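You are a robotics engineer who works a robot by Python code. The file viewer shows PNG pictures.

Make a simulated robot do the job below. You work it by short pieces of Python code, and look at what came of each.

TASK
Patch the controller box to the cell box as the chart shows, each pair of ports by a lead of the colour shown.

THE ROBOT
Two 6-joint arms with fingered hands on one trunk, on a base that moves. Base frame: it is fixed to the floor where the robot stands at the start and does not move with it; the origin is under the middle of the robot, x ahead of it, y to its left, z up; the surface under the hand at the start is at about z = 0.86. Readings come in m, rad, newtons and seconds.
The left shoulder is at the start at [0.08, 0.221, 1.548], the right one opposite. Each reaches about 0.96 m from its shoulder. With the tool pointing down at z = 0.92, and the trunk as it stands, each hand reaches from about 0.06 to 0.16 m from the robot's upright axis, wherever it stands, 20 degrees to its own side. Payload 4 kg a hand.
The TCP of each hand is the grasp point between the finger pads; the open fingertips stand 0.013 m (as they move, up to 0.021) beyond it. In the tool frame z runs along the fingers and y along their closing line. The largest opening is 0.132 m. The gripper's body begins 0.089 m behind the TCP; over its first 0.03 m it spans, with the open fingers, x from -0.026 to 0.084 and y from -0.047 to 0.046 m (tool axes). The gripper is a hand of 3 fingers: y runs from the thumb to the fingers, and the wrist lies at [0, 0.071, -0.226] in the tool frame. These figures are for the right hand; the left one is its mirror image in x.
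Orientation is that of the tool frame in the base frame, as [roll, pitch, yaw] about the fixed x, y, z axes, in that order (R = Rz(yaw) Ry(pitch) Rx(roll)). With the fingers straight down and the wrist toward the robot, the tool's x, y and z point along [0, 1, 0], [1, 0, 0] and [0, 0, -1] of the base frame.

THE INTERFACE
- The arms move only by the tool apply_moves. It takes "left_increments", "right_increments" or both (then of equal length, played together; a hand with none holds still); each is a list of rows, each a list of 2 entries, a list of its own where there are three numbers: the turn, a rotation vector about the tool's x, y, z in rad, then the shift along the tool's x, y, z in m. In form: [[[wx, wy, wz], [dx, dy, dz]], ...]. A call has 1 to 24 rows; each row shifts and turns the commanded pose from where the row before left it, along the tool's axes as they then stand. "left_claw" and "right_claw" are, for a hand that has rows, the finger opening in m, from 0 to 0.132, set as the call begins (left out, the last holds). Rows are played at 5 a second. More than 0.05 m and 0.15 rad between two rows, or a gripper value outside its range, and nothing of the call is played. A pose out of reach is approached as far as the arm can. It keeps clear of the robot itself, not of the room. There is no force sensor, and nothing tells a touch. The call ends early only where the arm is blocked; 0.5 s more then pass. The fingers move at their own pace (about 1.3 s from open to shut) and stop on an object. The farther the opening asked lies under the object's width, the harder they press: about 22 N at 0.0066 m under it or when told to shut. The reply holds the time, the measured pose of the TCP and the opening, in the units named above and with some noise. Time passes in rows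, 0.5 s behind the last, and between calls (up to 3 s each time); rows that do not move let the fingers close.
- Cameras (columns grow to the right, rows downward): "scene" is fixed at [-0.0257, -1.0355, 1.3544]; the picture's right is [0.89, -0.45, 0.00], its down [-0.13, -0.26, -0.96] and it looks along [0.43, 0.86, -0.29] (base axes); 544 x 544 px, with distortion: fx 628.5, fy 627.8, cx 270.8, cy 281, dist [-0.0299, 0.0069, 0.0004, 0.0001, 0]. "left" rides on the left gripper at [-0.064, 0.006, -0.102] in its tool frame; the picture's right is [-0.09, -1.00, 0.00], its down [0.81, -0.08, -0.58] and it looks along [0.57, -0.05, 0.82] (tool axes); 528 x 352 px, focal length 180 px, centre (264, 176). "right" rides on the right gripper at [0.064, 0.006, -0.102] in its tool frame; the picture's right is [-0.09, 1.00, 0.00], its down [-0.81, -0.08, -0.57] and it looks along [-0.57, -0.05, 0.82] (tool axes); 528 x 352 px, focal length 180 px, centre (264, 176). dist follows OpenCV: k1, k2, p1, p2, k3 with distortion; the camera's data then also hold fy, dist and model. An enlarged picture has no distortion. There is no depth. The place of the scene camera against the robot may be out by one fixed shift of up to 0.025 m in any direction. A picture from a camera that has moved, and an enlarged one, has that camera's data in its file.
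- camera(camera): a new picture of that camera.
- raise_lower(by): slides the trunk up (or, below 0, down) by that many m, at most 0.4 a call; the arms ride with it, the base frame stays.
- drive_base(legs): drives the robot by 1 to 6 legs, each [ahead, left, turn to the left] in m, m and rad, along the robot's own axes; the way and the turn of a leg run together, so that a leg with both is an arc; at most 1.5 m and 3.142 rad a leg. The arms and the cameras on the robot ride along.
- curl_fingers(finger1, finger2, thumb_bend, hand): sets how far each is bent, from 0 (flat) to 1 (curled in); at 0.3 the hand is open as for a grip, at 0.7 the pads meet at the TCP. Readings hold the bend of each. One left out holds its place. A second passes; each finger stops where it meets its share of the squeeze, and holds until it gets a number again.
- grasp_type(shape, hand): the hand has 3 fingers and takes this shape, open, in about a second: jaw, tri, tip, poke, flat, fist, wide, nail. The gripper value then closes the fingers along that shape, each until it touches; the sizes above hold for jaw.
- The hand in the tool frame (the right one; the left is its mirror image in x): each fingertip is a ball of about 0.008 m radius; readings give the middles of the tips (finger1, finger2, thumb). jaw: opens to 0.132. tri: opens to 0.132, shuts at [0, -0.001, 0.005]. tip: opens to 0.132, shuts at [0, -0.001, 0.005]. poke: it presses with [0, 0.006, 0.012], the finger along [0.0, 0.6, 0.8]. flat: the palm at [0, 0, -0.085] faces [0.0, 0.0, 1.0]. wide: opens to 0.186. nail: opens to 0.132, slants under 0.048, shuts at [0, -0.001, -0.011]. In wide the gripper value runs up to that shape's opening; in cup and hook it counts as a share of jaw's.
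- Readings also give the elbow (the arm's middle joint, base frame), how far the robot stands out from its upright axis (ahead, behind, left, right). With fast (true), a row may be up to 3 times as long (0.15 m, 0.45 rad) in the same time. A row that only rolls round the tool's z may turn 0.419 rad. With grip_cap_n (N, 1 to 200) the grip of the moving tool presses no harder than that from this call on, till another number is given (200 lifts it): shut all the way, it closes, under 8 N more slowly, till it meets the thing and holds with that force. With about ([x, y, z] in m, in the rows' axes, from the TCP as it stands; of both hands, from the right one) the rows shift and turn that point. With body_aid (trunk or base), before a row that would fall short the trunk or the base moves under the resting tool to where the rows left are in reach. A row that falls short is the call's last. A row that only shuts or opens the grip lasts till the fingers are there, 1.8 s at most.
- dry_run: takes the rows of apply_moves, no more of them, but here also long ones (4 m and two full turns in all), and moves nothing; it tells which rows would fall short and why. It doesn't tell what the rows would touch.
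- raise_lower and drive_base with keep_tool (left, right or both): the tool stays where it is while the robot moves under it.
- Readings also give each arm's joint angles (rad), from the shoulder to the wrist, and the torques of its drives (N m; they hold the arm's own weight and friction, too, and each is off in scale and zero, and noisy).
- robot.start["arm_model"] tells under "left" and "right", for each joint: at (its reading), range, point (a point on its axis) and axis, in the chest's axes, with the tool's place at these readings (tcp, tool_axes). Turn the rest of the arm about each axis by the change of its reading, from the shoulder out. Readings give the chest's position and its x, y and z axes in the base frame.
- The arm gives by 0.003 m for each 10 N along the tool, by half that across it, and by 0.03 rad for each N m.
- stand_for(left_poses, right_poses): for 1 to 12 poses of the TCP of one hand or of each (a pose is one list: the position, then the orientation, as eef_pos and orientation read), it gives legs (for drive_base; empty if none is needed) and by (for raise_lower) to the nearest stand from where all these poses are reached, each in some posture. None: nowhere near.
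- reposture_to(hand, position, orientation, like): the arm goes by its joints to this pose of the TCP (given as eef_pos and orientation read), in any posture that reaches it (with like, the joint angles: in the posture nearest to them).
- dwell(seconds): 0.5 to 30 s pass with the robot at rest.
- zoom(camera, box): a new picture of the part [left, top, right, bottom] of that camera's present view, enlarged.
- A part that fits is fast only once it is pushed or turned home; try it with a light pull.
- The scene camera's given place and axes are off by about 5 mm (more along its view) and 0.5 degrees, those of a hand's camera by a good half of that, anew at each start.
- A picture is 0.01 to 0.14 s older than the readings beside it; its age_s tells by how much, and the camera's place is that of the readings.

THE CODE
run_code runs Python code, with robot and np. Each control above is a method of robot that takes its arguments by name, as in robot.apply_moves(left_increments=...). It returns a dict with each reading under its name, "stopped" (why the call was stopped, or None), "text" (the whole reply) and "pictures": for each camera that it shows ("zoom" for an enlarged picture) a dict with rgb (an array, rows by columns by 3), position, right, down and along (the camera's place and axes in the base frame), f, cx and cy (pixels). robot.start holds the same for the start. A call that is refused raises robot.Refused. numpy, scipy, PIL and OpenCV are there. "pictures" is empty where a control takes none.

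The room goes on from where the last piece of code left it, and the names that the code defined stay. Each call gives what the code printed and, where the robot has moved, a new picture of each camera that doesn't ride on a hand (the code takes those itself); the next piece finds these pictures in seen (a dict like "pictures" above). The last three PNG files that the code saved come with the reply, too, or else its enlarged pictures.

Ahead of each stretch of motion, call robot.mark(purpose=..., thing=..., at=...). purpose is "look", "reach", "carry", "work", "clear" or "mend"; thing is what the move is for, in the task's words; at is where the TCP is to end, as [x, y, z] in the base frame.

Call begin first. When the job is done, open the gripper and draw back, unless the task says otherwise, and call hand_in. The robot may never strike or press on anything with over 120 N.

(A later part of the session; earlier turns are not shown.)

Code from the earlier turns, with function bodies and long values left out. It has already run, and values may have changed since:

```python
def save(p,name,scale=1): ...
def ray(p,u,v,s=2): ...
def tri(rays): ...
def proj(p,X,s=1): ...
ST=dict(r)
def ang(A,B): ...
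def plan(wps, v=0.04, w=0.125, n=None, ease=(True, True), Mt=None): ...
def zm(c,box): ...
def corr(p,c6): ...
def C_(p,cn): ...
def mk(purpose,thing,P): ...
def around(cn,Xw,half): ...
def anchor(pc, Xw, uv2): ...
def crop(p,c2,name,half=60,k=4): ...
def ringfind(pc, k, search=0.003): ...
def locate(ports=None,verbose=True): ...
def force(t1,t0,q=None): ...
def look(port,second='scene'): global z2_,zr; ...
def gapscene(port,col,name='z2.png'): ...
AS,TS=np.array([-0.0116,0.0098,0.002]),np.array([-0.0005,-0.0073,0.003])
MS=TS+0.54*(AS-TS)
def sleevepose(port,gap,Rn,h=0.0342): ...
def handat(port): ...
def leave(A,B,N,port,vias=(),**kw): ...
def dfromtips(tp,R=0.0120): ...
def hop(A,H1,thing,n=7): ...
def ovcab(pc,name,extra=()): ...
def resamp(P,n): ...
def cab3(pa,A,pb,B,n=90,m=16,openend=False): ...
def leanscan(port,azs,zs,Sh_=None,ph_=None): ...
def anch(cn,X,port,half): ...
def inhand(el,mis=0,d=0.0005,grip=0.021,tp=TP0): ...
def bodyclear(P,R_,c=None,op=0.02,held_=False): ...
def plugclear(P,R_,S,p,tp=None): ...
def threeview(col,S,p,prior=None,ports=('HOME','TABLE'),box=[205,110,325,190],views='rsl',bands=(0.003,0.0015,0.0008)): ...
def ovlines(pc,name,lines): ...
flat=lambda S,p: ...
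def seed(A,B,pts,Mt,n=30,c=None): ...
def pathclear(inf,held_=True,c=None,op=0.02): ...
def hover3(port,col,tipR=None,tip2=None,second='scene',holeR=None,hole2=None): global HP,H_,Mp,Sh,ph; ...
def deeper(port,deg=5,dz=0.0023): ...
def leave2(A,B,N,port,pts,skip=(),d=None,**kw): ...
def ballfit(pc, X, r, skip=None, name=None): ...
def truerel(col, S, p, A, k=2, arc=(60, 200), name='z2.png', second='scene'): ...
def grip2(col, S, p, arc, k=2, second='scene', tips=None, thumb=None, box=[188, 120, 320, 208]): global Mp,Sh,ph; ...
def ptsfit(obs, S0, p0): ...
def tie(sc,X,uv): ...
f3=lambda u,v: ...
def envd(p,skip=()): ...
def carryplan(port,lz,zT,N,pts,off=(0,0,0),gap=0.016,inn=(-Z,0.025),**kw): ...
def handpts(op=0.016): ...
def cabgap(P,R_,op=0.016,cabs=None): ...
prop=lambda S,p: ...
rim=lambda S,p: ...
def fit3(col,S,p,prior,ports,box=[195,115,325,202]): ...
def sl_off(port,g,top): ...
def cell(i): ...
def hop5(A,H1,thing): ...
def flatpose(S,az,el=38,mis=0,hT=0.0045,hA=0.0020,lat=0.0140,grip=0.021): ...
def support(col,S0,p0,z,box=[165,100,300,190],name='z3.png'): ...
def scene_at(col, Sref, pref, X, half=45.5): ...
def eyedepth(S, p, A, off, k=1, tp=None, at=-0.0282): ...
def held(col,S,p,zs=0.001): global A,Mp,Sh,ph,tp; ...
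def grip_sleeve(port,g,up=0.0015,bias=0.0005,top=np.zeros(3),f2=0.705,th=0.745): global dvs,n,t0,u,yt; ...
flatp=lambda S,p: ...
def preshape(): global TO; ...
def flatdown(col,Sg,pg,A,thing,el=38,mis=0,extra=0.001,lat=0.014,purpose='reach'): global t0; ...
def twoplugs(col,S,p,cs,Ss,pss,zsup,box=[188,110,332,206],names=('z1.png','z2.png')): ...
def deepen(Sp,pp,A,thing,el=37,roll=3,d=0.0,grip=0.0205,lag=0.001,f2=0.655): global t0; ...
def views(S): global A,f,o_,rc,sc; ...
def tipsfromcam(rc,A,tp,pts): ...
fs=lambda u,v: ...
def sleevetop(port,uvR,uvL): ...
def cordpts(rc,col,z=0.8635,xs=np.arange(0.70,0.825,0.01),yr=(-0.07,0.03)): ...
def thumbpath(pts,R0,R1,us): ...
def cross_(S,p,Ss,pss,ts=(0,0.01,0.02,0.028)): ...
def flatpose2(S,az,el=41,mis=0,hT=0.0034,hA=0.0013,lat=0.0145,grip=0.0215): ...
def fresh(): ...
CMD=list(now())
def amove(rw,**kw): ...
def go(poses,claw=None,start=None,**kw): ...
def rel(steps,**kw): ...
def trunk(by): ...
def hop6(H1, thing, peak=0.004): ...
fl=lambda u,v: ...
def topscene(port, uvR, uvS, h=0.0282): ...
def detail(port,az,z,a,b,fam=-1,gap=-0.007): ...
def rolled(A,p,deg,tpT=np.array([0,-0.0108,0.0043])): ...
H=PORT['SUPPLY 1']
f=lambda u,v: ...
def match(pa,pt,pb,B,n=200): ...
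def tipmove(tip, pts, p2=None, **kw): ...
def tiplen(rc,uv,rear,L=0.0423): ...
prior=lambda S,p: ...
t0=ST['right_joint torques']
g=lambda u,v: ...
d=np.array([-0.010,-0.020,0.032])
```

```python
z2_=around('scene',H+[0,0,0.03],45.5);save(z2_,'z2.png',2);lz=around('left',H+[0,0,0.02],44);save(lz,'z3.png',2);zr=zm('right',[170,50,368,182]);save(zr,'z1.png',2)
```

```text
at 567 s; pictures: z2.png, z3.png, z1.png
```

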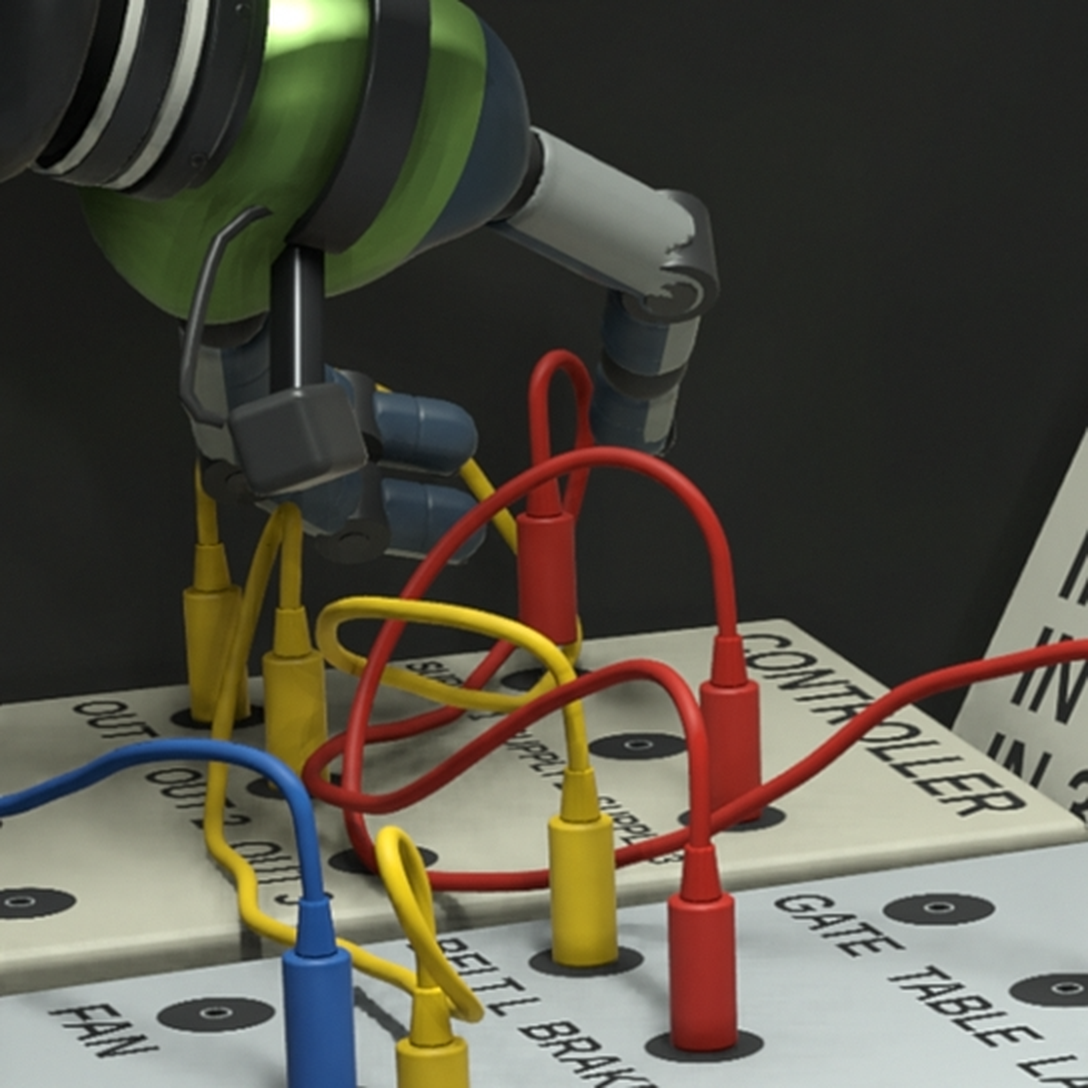

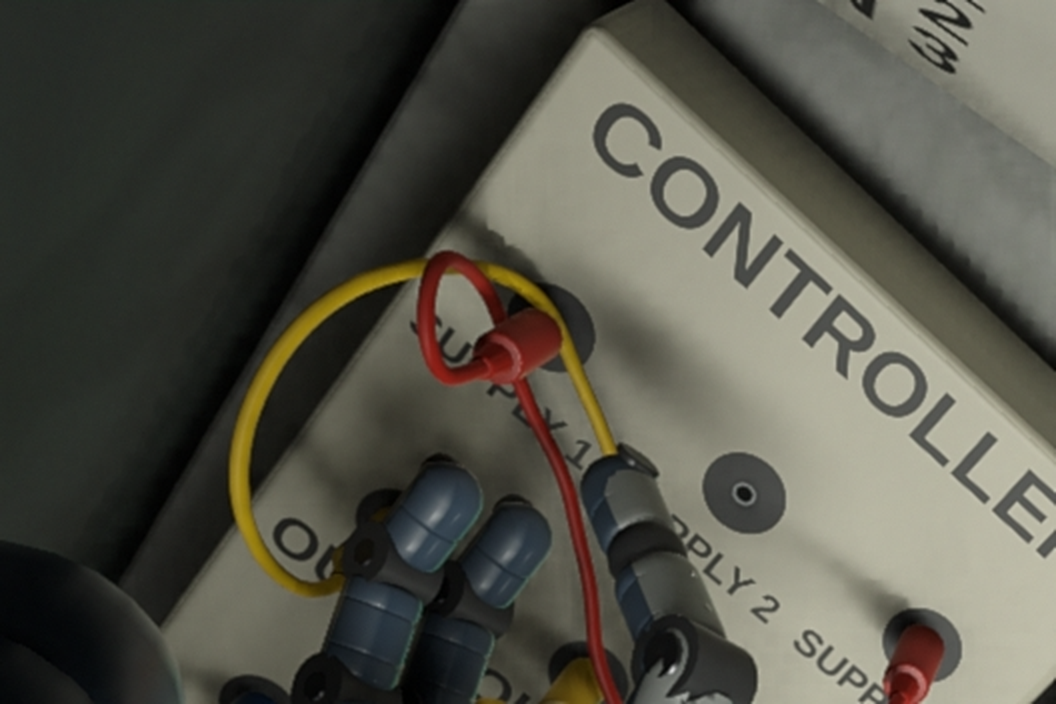

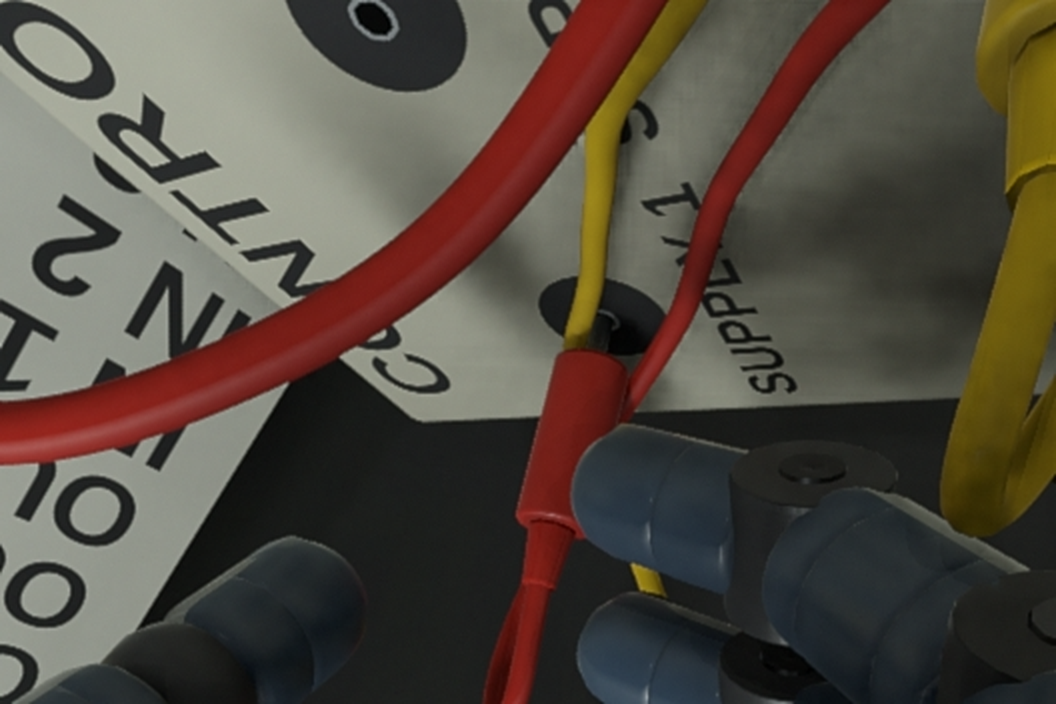

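```python
print(MS,AS,TS)
c6,zw=locate();r0=corr(C_(zr,'right'),c6);s0=C_(z2_,'scene');l0=C_(lz,'left')
fr=ringfind(r0,'SUPPLY 1',0.004);print(fr);rc=anchor(r0,H,fr[0]);sc=anchor(s0,H,(551.3,679.3));lc=anchor(l0,H,(549.6,327.4))
rear,er=tri([ray(rc,550,522),ray(sc,546,514),ray(lc,496,359)]);top=rear-H;print('rear',top*1e3,er)
for k in('OUT 1','OUT 2'): print(k,gapscene(k,'yellow','z3.png' if k=='OUT 1' else 'z2.png'))
```

```text
[-0.0065  0.0019  0.0025] [-0.0116  0.0098  0.002 ] [-0.0005 -0.0073  0.003 ]
ports ['SUPPLY 1', 'SUPPLY 2'] [-0.0004 -0.0013 -0.001   0.0005 -0.     -0.0001] res 0.2
(array([601.9639, 317.2425]), np.float64(0.8055555555555556))
rear [ 0.6367  2.0782 36.3673] [np.float64(0.00033851568544648425), np.float64(0.0002828586178261841), np.float64(0.0002674959360212536)]
gap by scene [-1.3, -2.4, -1.5] ring 0.69
OUT 1 -0.0015
gap by scene [6.8, 3.8, 0.5] ring 0.51
OUT 2 0.0038
at 567 s; pictures: z3.png, z2.png
```

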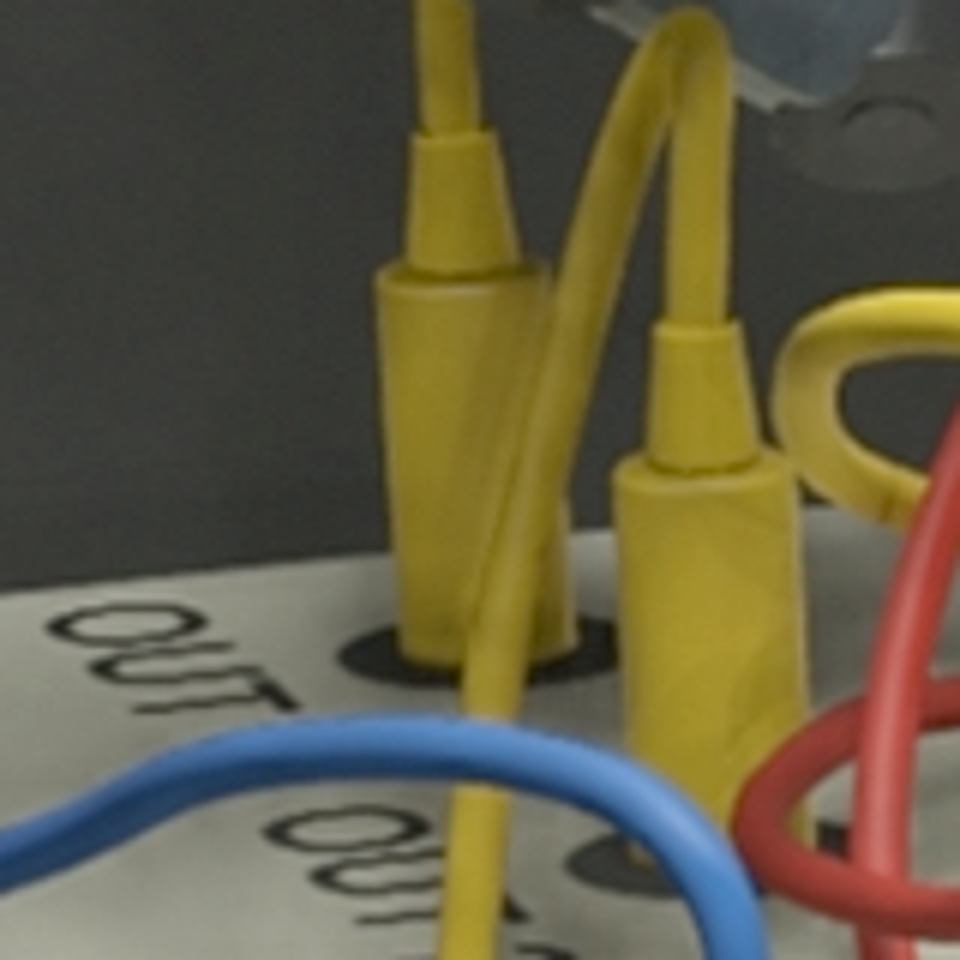

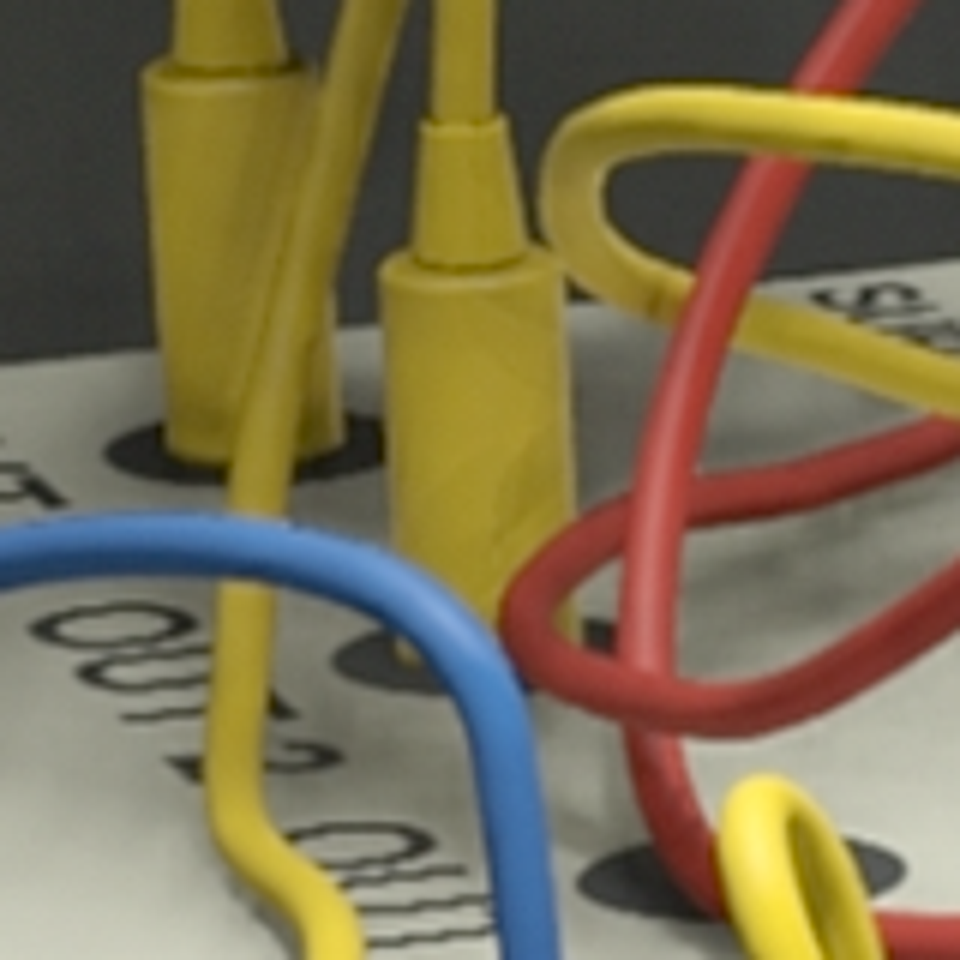

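```python
Pn,Rn=handat('SUPPLY 1');Bs=sleevepose('SUPPLY 1',0.0112,Rn);Bs=(Bs[0]+[0.0005,0.0016,0],Bs[1]);print((Bs[0]+Bs[1]@MS-Pn-Rn@MS)*1e3,np.degrees(ang(Rn,Bs[1])))
dR=Bs[1]@Rn.T;Bc=(CMD[0]+Bs[0]-Pn,dR@CMD[1])
mk('work','plug into SUPPLY 1',Bc[0]);ps=plan([tuple(CMD),Bc],Mt=MS,n=5);go(ps,claw=0.024)
```

```text
[ 13.9575  22.931  -18.1692] 5.110714652932599
t 568.4 err [-1.3 -2.1 -0.2] to CMD [-1.3 -2.1 -0.2] [ 0.    -0.001 -0.002] cz 1.5412
at 568 s; pictures: scene, 2425_zoom.png, 2426_zoom.png
```

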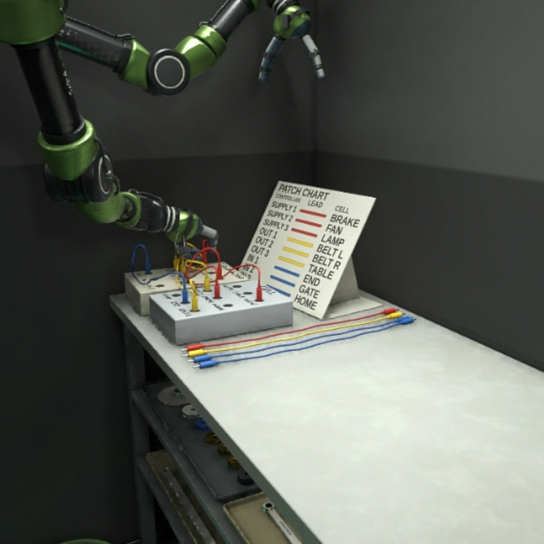

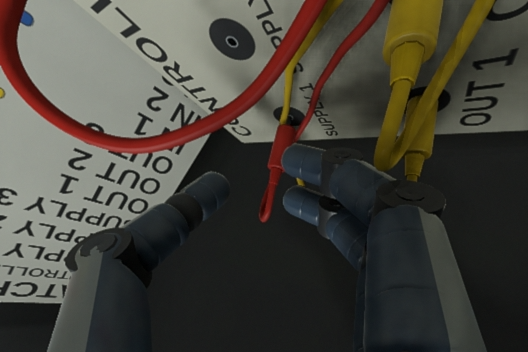

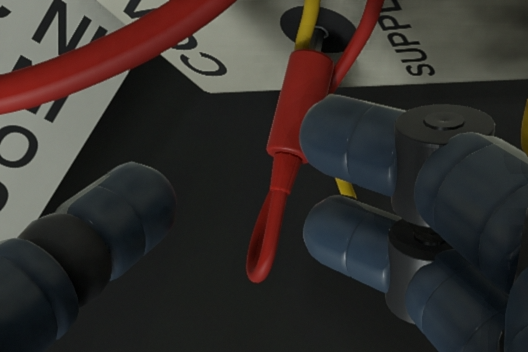

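```python
dv,u,n=sl_off('SUPPLY 1',0.0112,np.array([0.0005,0.0018,0]));look('SUPPLY 1');lz=around('left',H+[0,0,0.02],44);ol=crop(lz,proj(C_(lz,'left'),H+[0,0,0.02],2),'z3.png',160,3)
```

```text
to go: along 0.0 across 1.4 up -0.4
crop origin (386, 406)
at 568 s; pictures: z1.png, z2.png, z3.png
```

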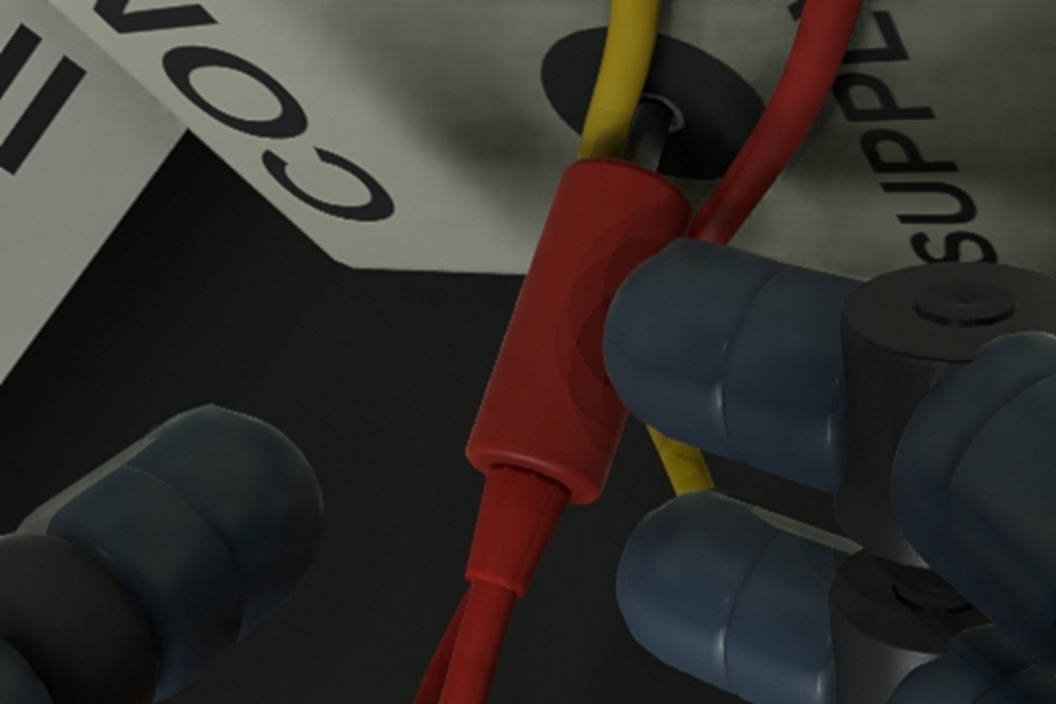

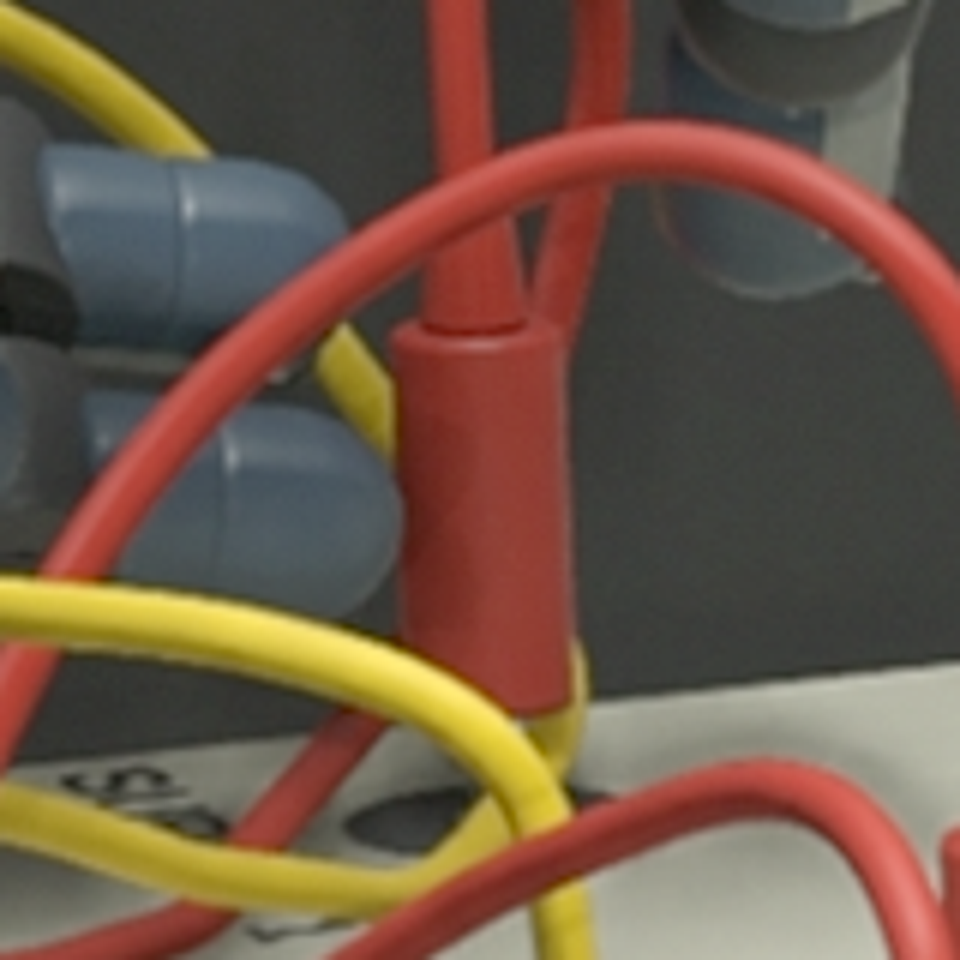

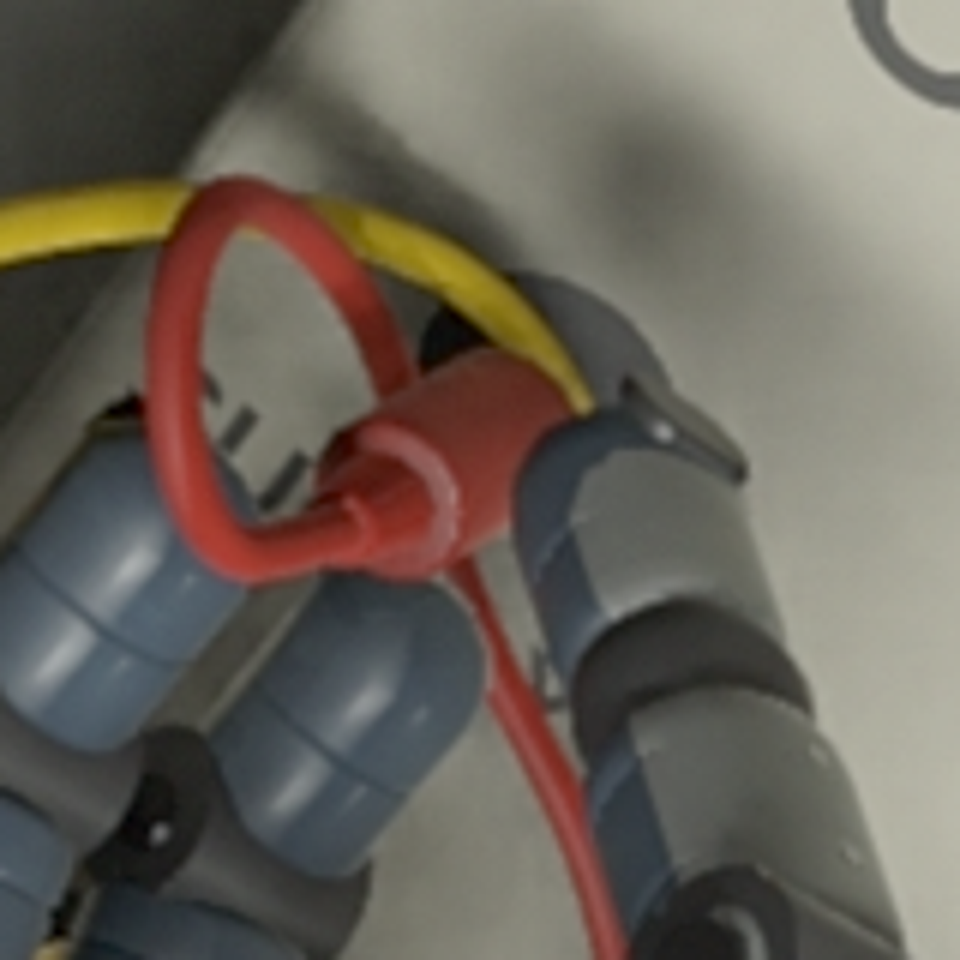

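```python
grip_sleeve('SUPPLY 1',0.0082,up=0.003,bias=0,top=np.array([0.0005,0.0016,0]))
rel([[0,-0.0003,-0.002],[-0.0002,-0.0005,-0.003],[-0.0002,-0.0005,-0.003],[0,0,-0.002]]);print(force(ST['right_joint torques'],t0))
```

```text
to go: along -0.1 across 1.3 up -0.4
t 569.0 None moved [ 2.4749  1.1164 -1.2579] asked [ 1.0959  0.6685 -0.3655] to CMD [ 0.4 -1.2 -1.3] [[0.0124, 0.0209, 0.005], [-0.0119, 0.0199, 0.0051], [0.0002, -0.0219, 0.0039]] [0.63, 0.63, 0.62]
to go: along 0.2 across -1.5 up 0.6
[[0.0123, 0.0216, 0.006], [-0.0121, 0.0096, 0.0071], [-0.0004, -0.0023, 0.0023]] [0.62, 0.69, 0.72] tip distance 17.4 [-1.5296 -0.8421 -1.0698]
t 571.9 None moved [-0.0444  0.815  -6.3546] asked [ -0.4  -1.3 -10. ] to CMD [0.6 0.6 3.3] [[0.0121, 0.0213, 0.0068], [-0.0118, 0.0092, 0.006], [-0.0005, -0.0044, 0.0021]] [0.62, 0.69, 0.74]
[ -0.4171   1.0579 -10.5508]
at 572 s; pictures: scene, 2446_zoom.png, 2448_zoom.png, 2449_zoom.png
```

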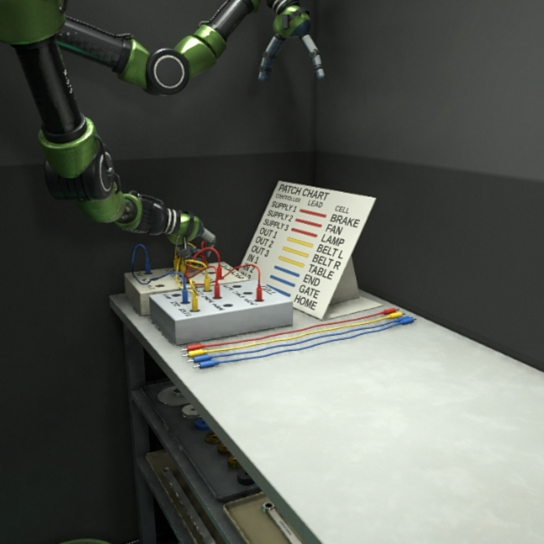

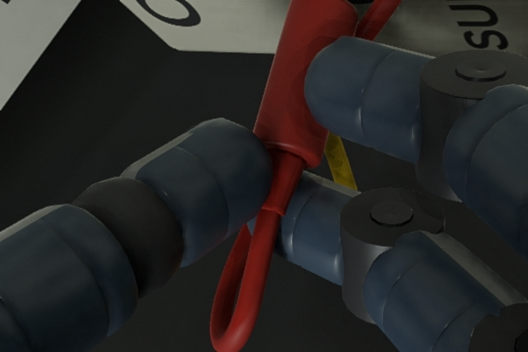

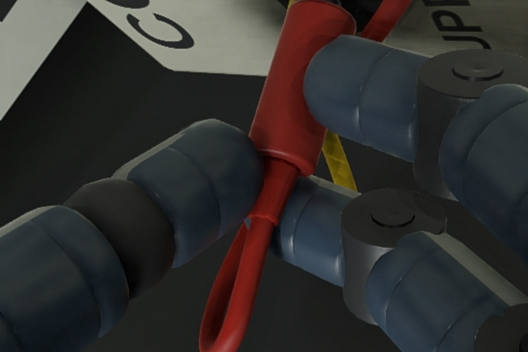

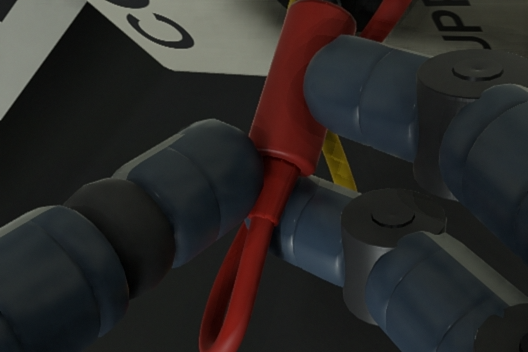

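```python
look('SUPPLY 1');lz=around('left',H+[0,0,0.02],44);ol=crop(lz,proj(C_(lz,'left'),H+[0,0,0.02],2),'z3.png',160,3)
```

```text
crop origin (386, 406)
at 572 s; pictures: z1.png, z2.png, z3.png
```

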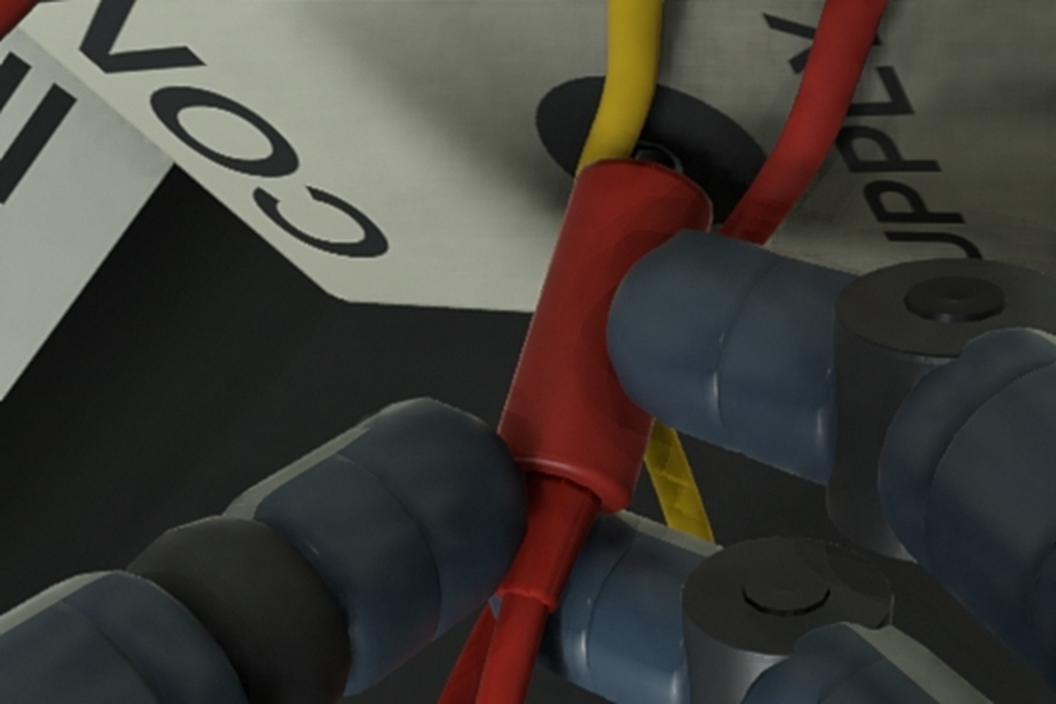

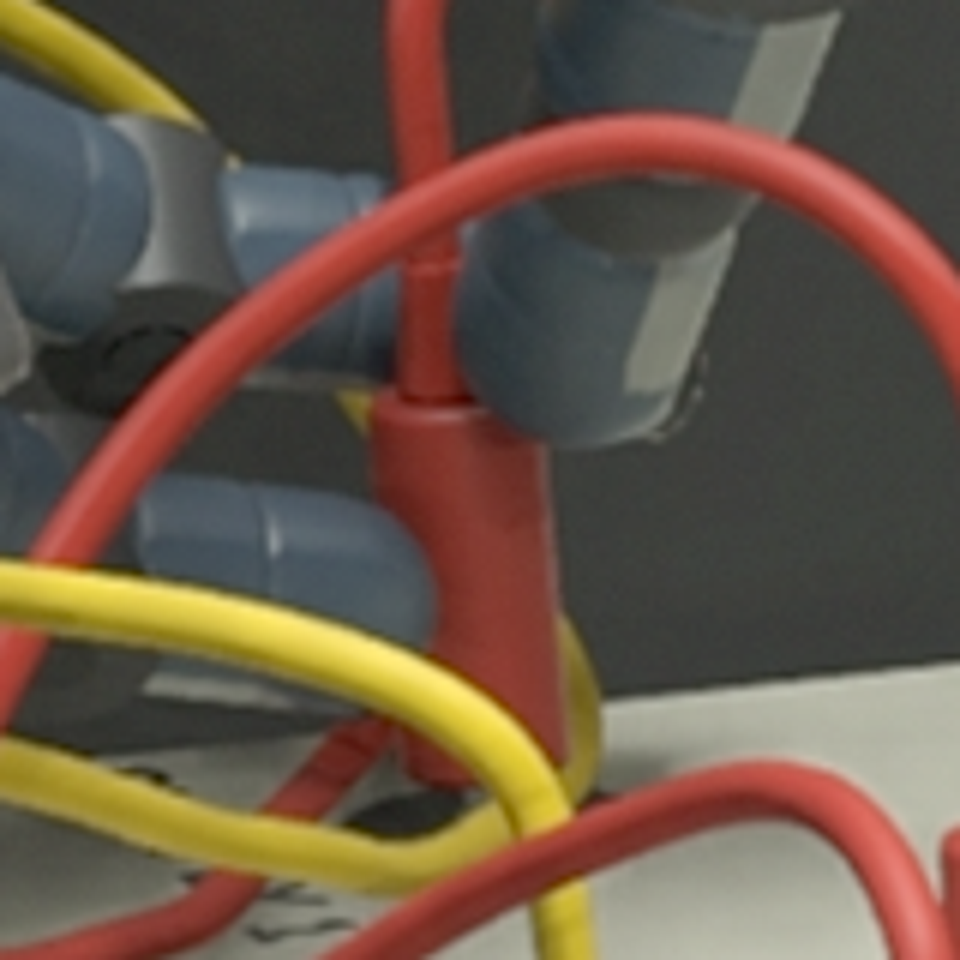

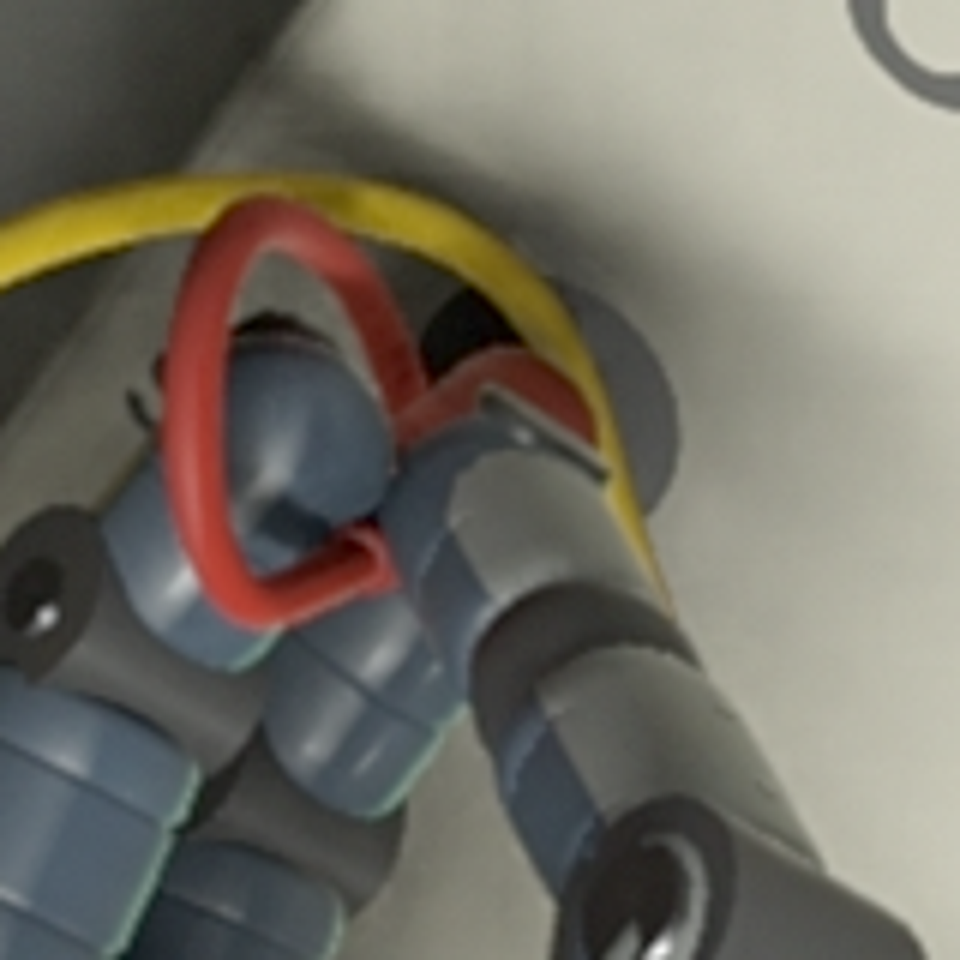

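```python
rel([[0.0005,0.0002,-0.0012],[0.0005,0.0002,-0.0013]]);print(force(ST['right_joint torques'],t0))
```

```text
t 572.7 None moved [ 1.1563 -0.0883 -0.1373] asked [ 1.   0.4 -2.5] to CMD [0.7 0.1 5.7] [[0.0125, 0.0214, 0.0063], [-0.0118, 0.0097, 0.0045], [-0.0002, -0.003, 0.0017]] [0.62, 0.69, 0.75]
[ -1.6926   1.4933 -14.1173]
at 573 s; pictures: scene, 2456_zoom.png, 2458_zoom.png, 2459_zoom.png
```

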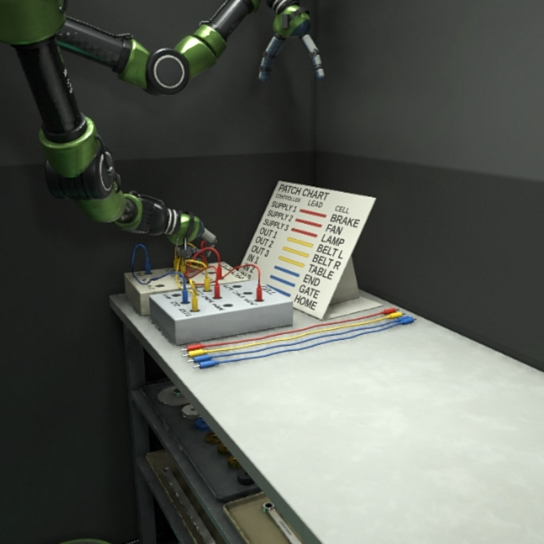

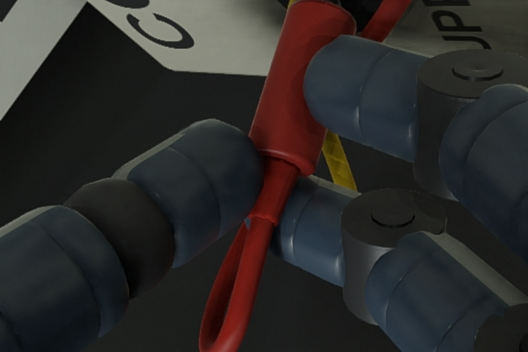

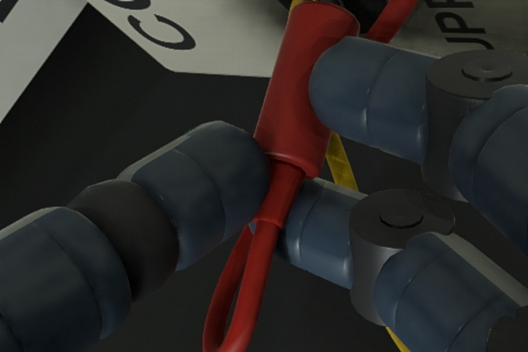

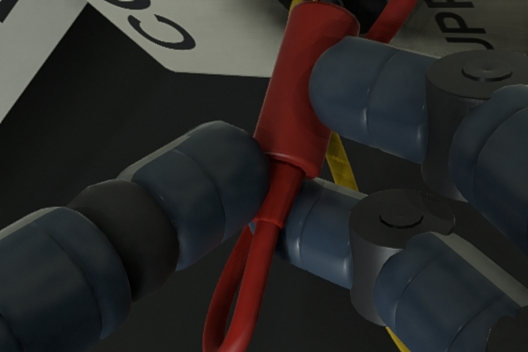

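```python
look('SUPPLY 1');lz=around('left',H+[0,0,0.02],44);ol=crop(lz,proj(C_(lz,'left'),H+[0,0,0.02],2),'z3.png',160,3)
```

```text
crop origin (386, 406)
at 573 s; pictures: z1.png, z2.png, z3.png
```

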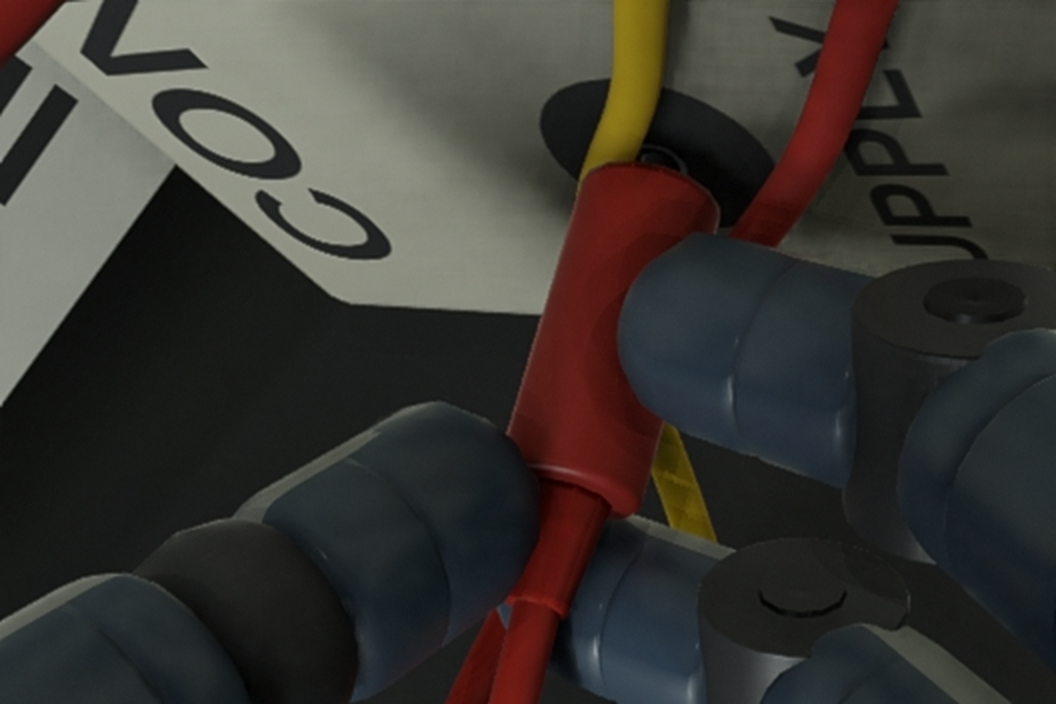

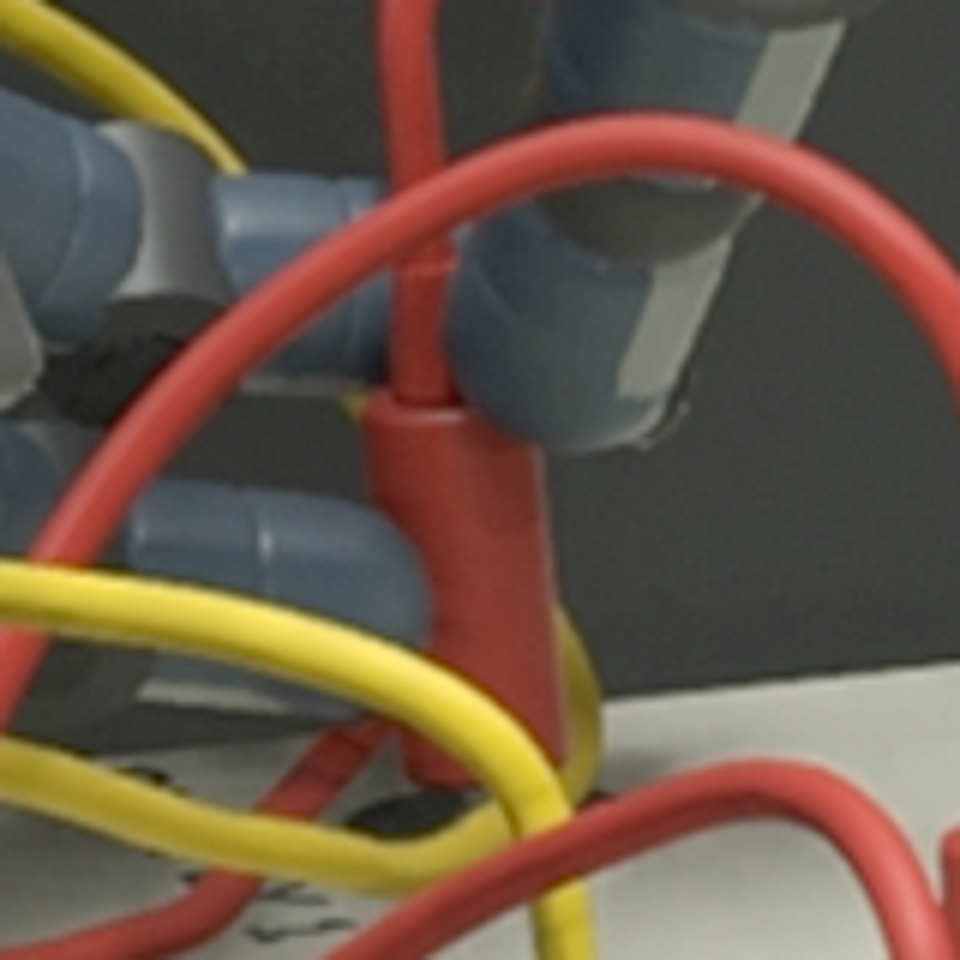

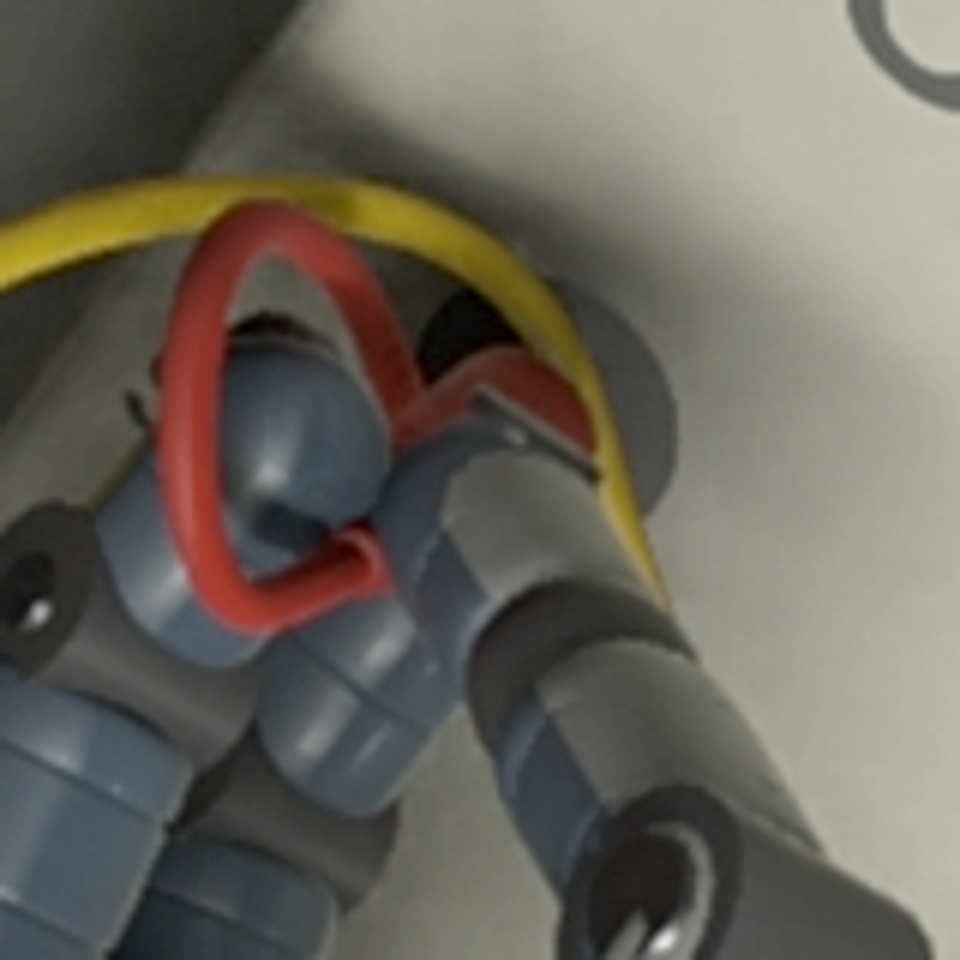

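```python
mk('mend','yellow cord caught under the red plug at SUPPLY 1',CMD[0]+[0,0,0.008])
rel([[0,0,0.003],[0,0,0.003],[0,0,0.002]]);print(force(ST['right_joint torques'],t0))
```

```text
t 573.6 None moved [ 0.5424 -0.8076  0.8291] asked [0. 0. 8.] to CMD [ 1.3 -0.7 -1.5] [[0.011, 0.0197, 0.0055], [-0.0119, 0.008, 0.0063], [-0.0005, -0.0041, 0.0027]] [0.62, 0.69, 0.71]
[-2.297  -1.3086  0.4321]
at 574 s; pictures: scene, 2466_zoom.png, 2468_zoom.png, 2469_zoom.png
```

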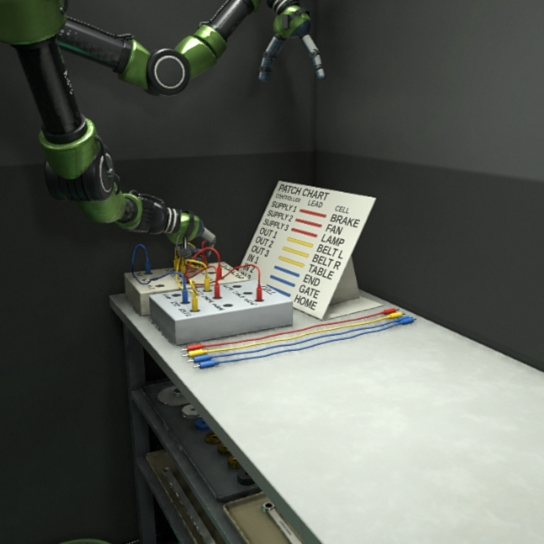

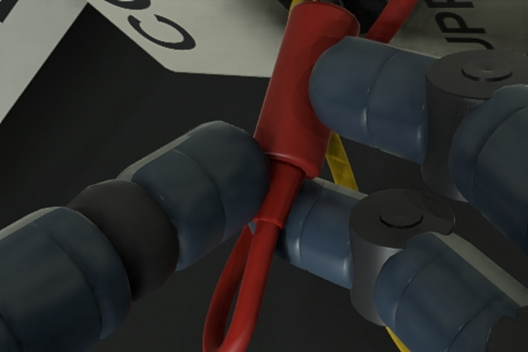

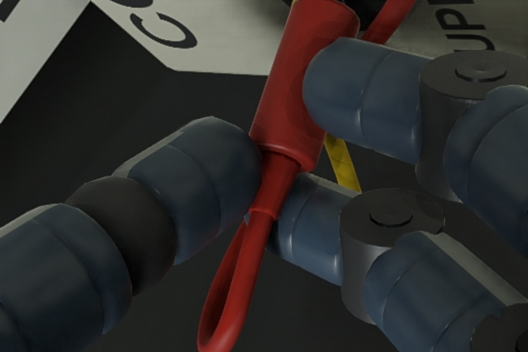

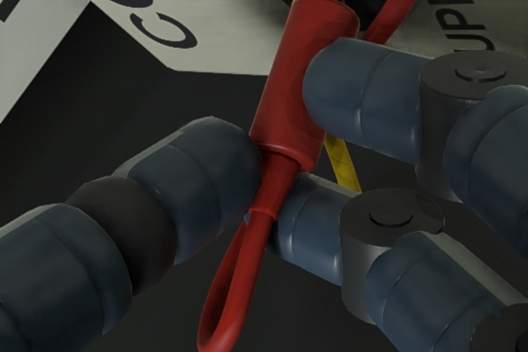

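```python
look('SUPPLY 1')
```

```text
crop origin (386, 406)
at 574 s; pictures: z1.png, z2.png
```

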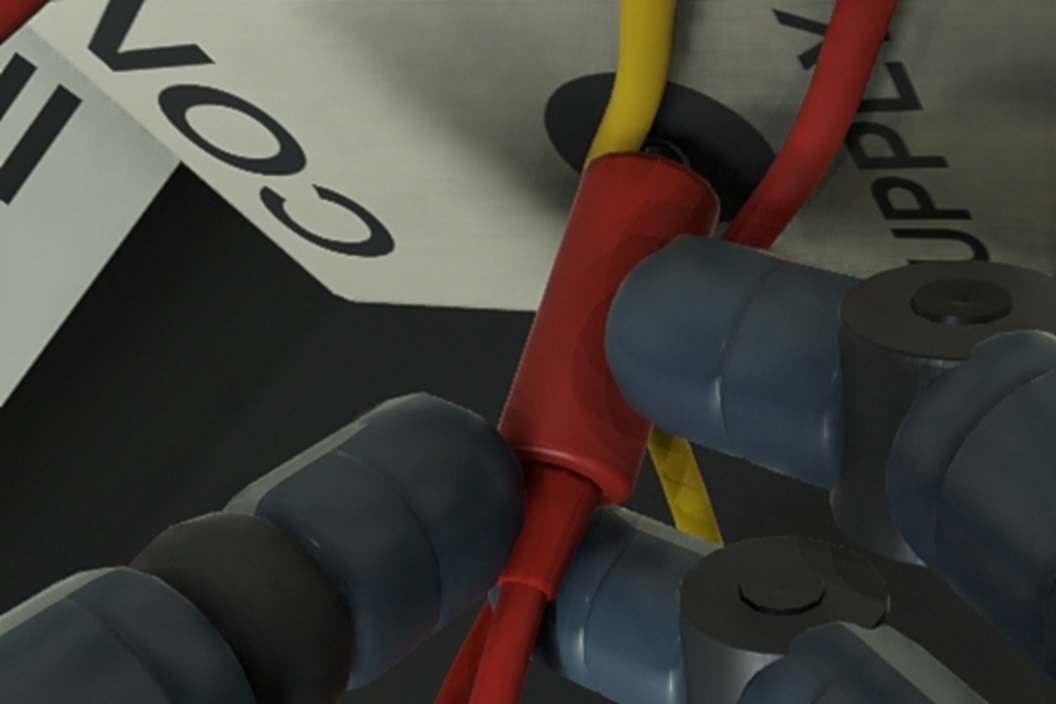

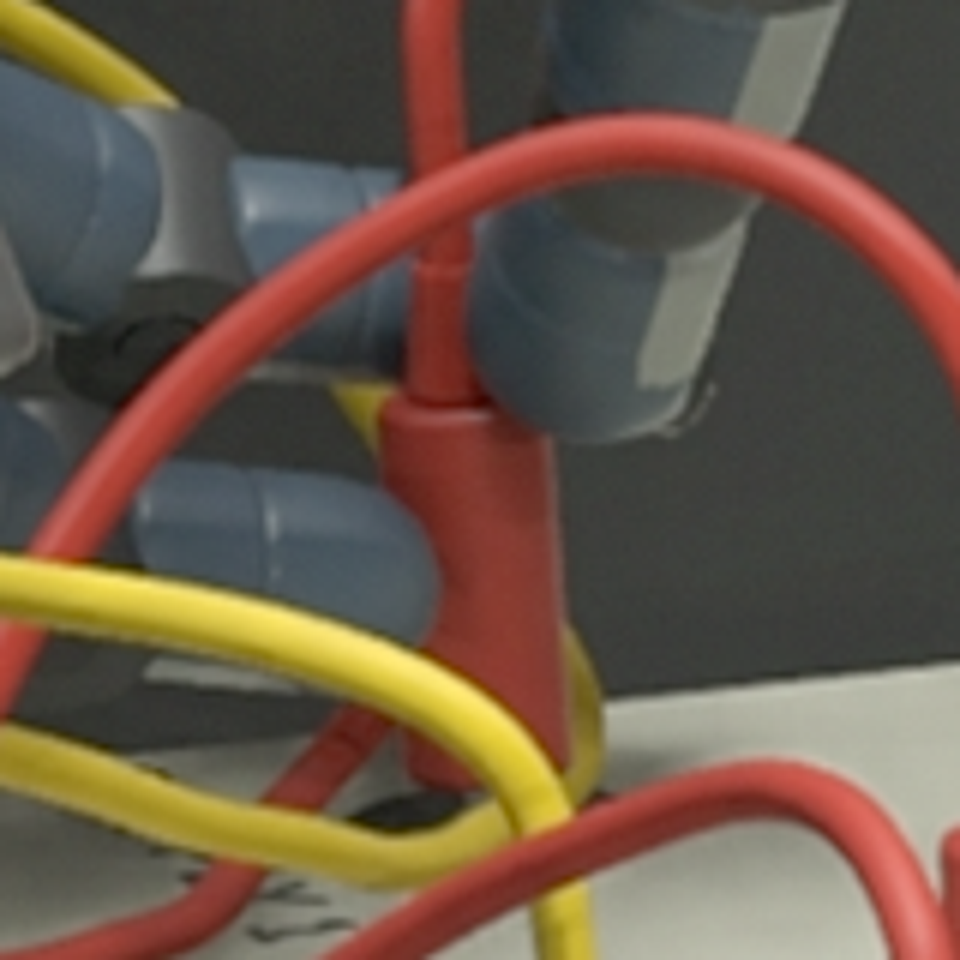

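```python
rel([[0,0,0.001],[0,0,0.001]]);print(force(ST['right_joint torques'],t0))
```

```text
t 574.7 None moved [-0.6377  0.4926  1.7189] asked [0. 0. 2.] to CMD [ 0.7 -0.2 -1.8] [[0.0122, 0.0199, 0.0048], [-0.0127, 0.0106, 0.0049], [-0.0004, -0.0042, 0.0014]] [0.63, 0.69, 0.77]
[-3.0081 -0.9729  3.305 ]
at 575 s; pictures: scene, 2474_zoom.png, 2476_zoom.png, 2477_zoom.png
```

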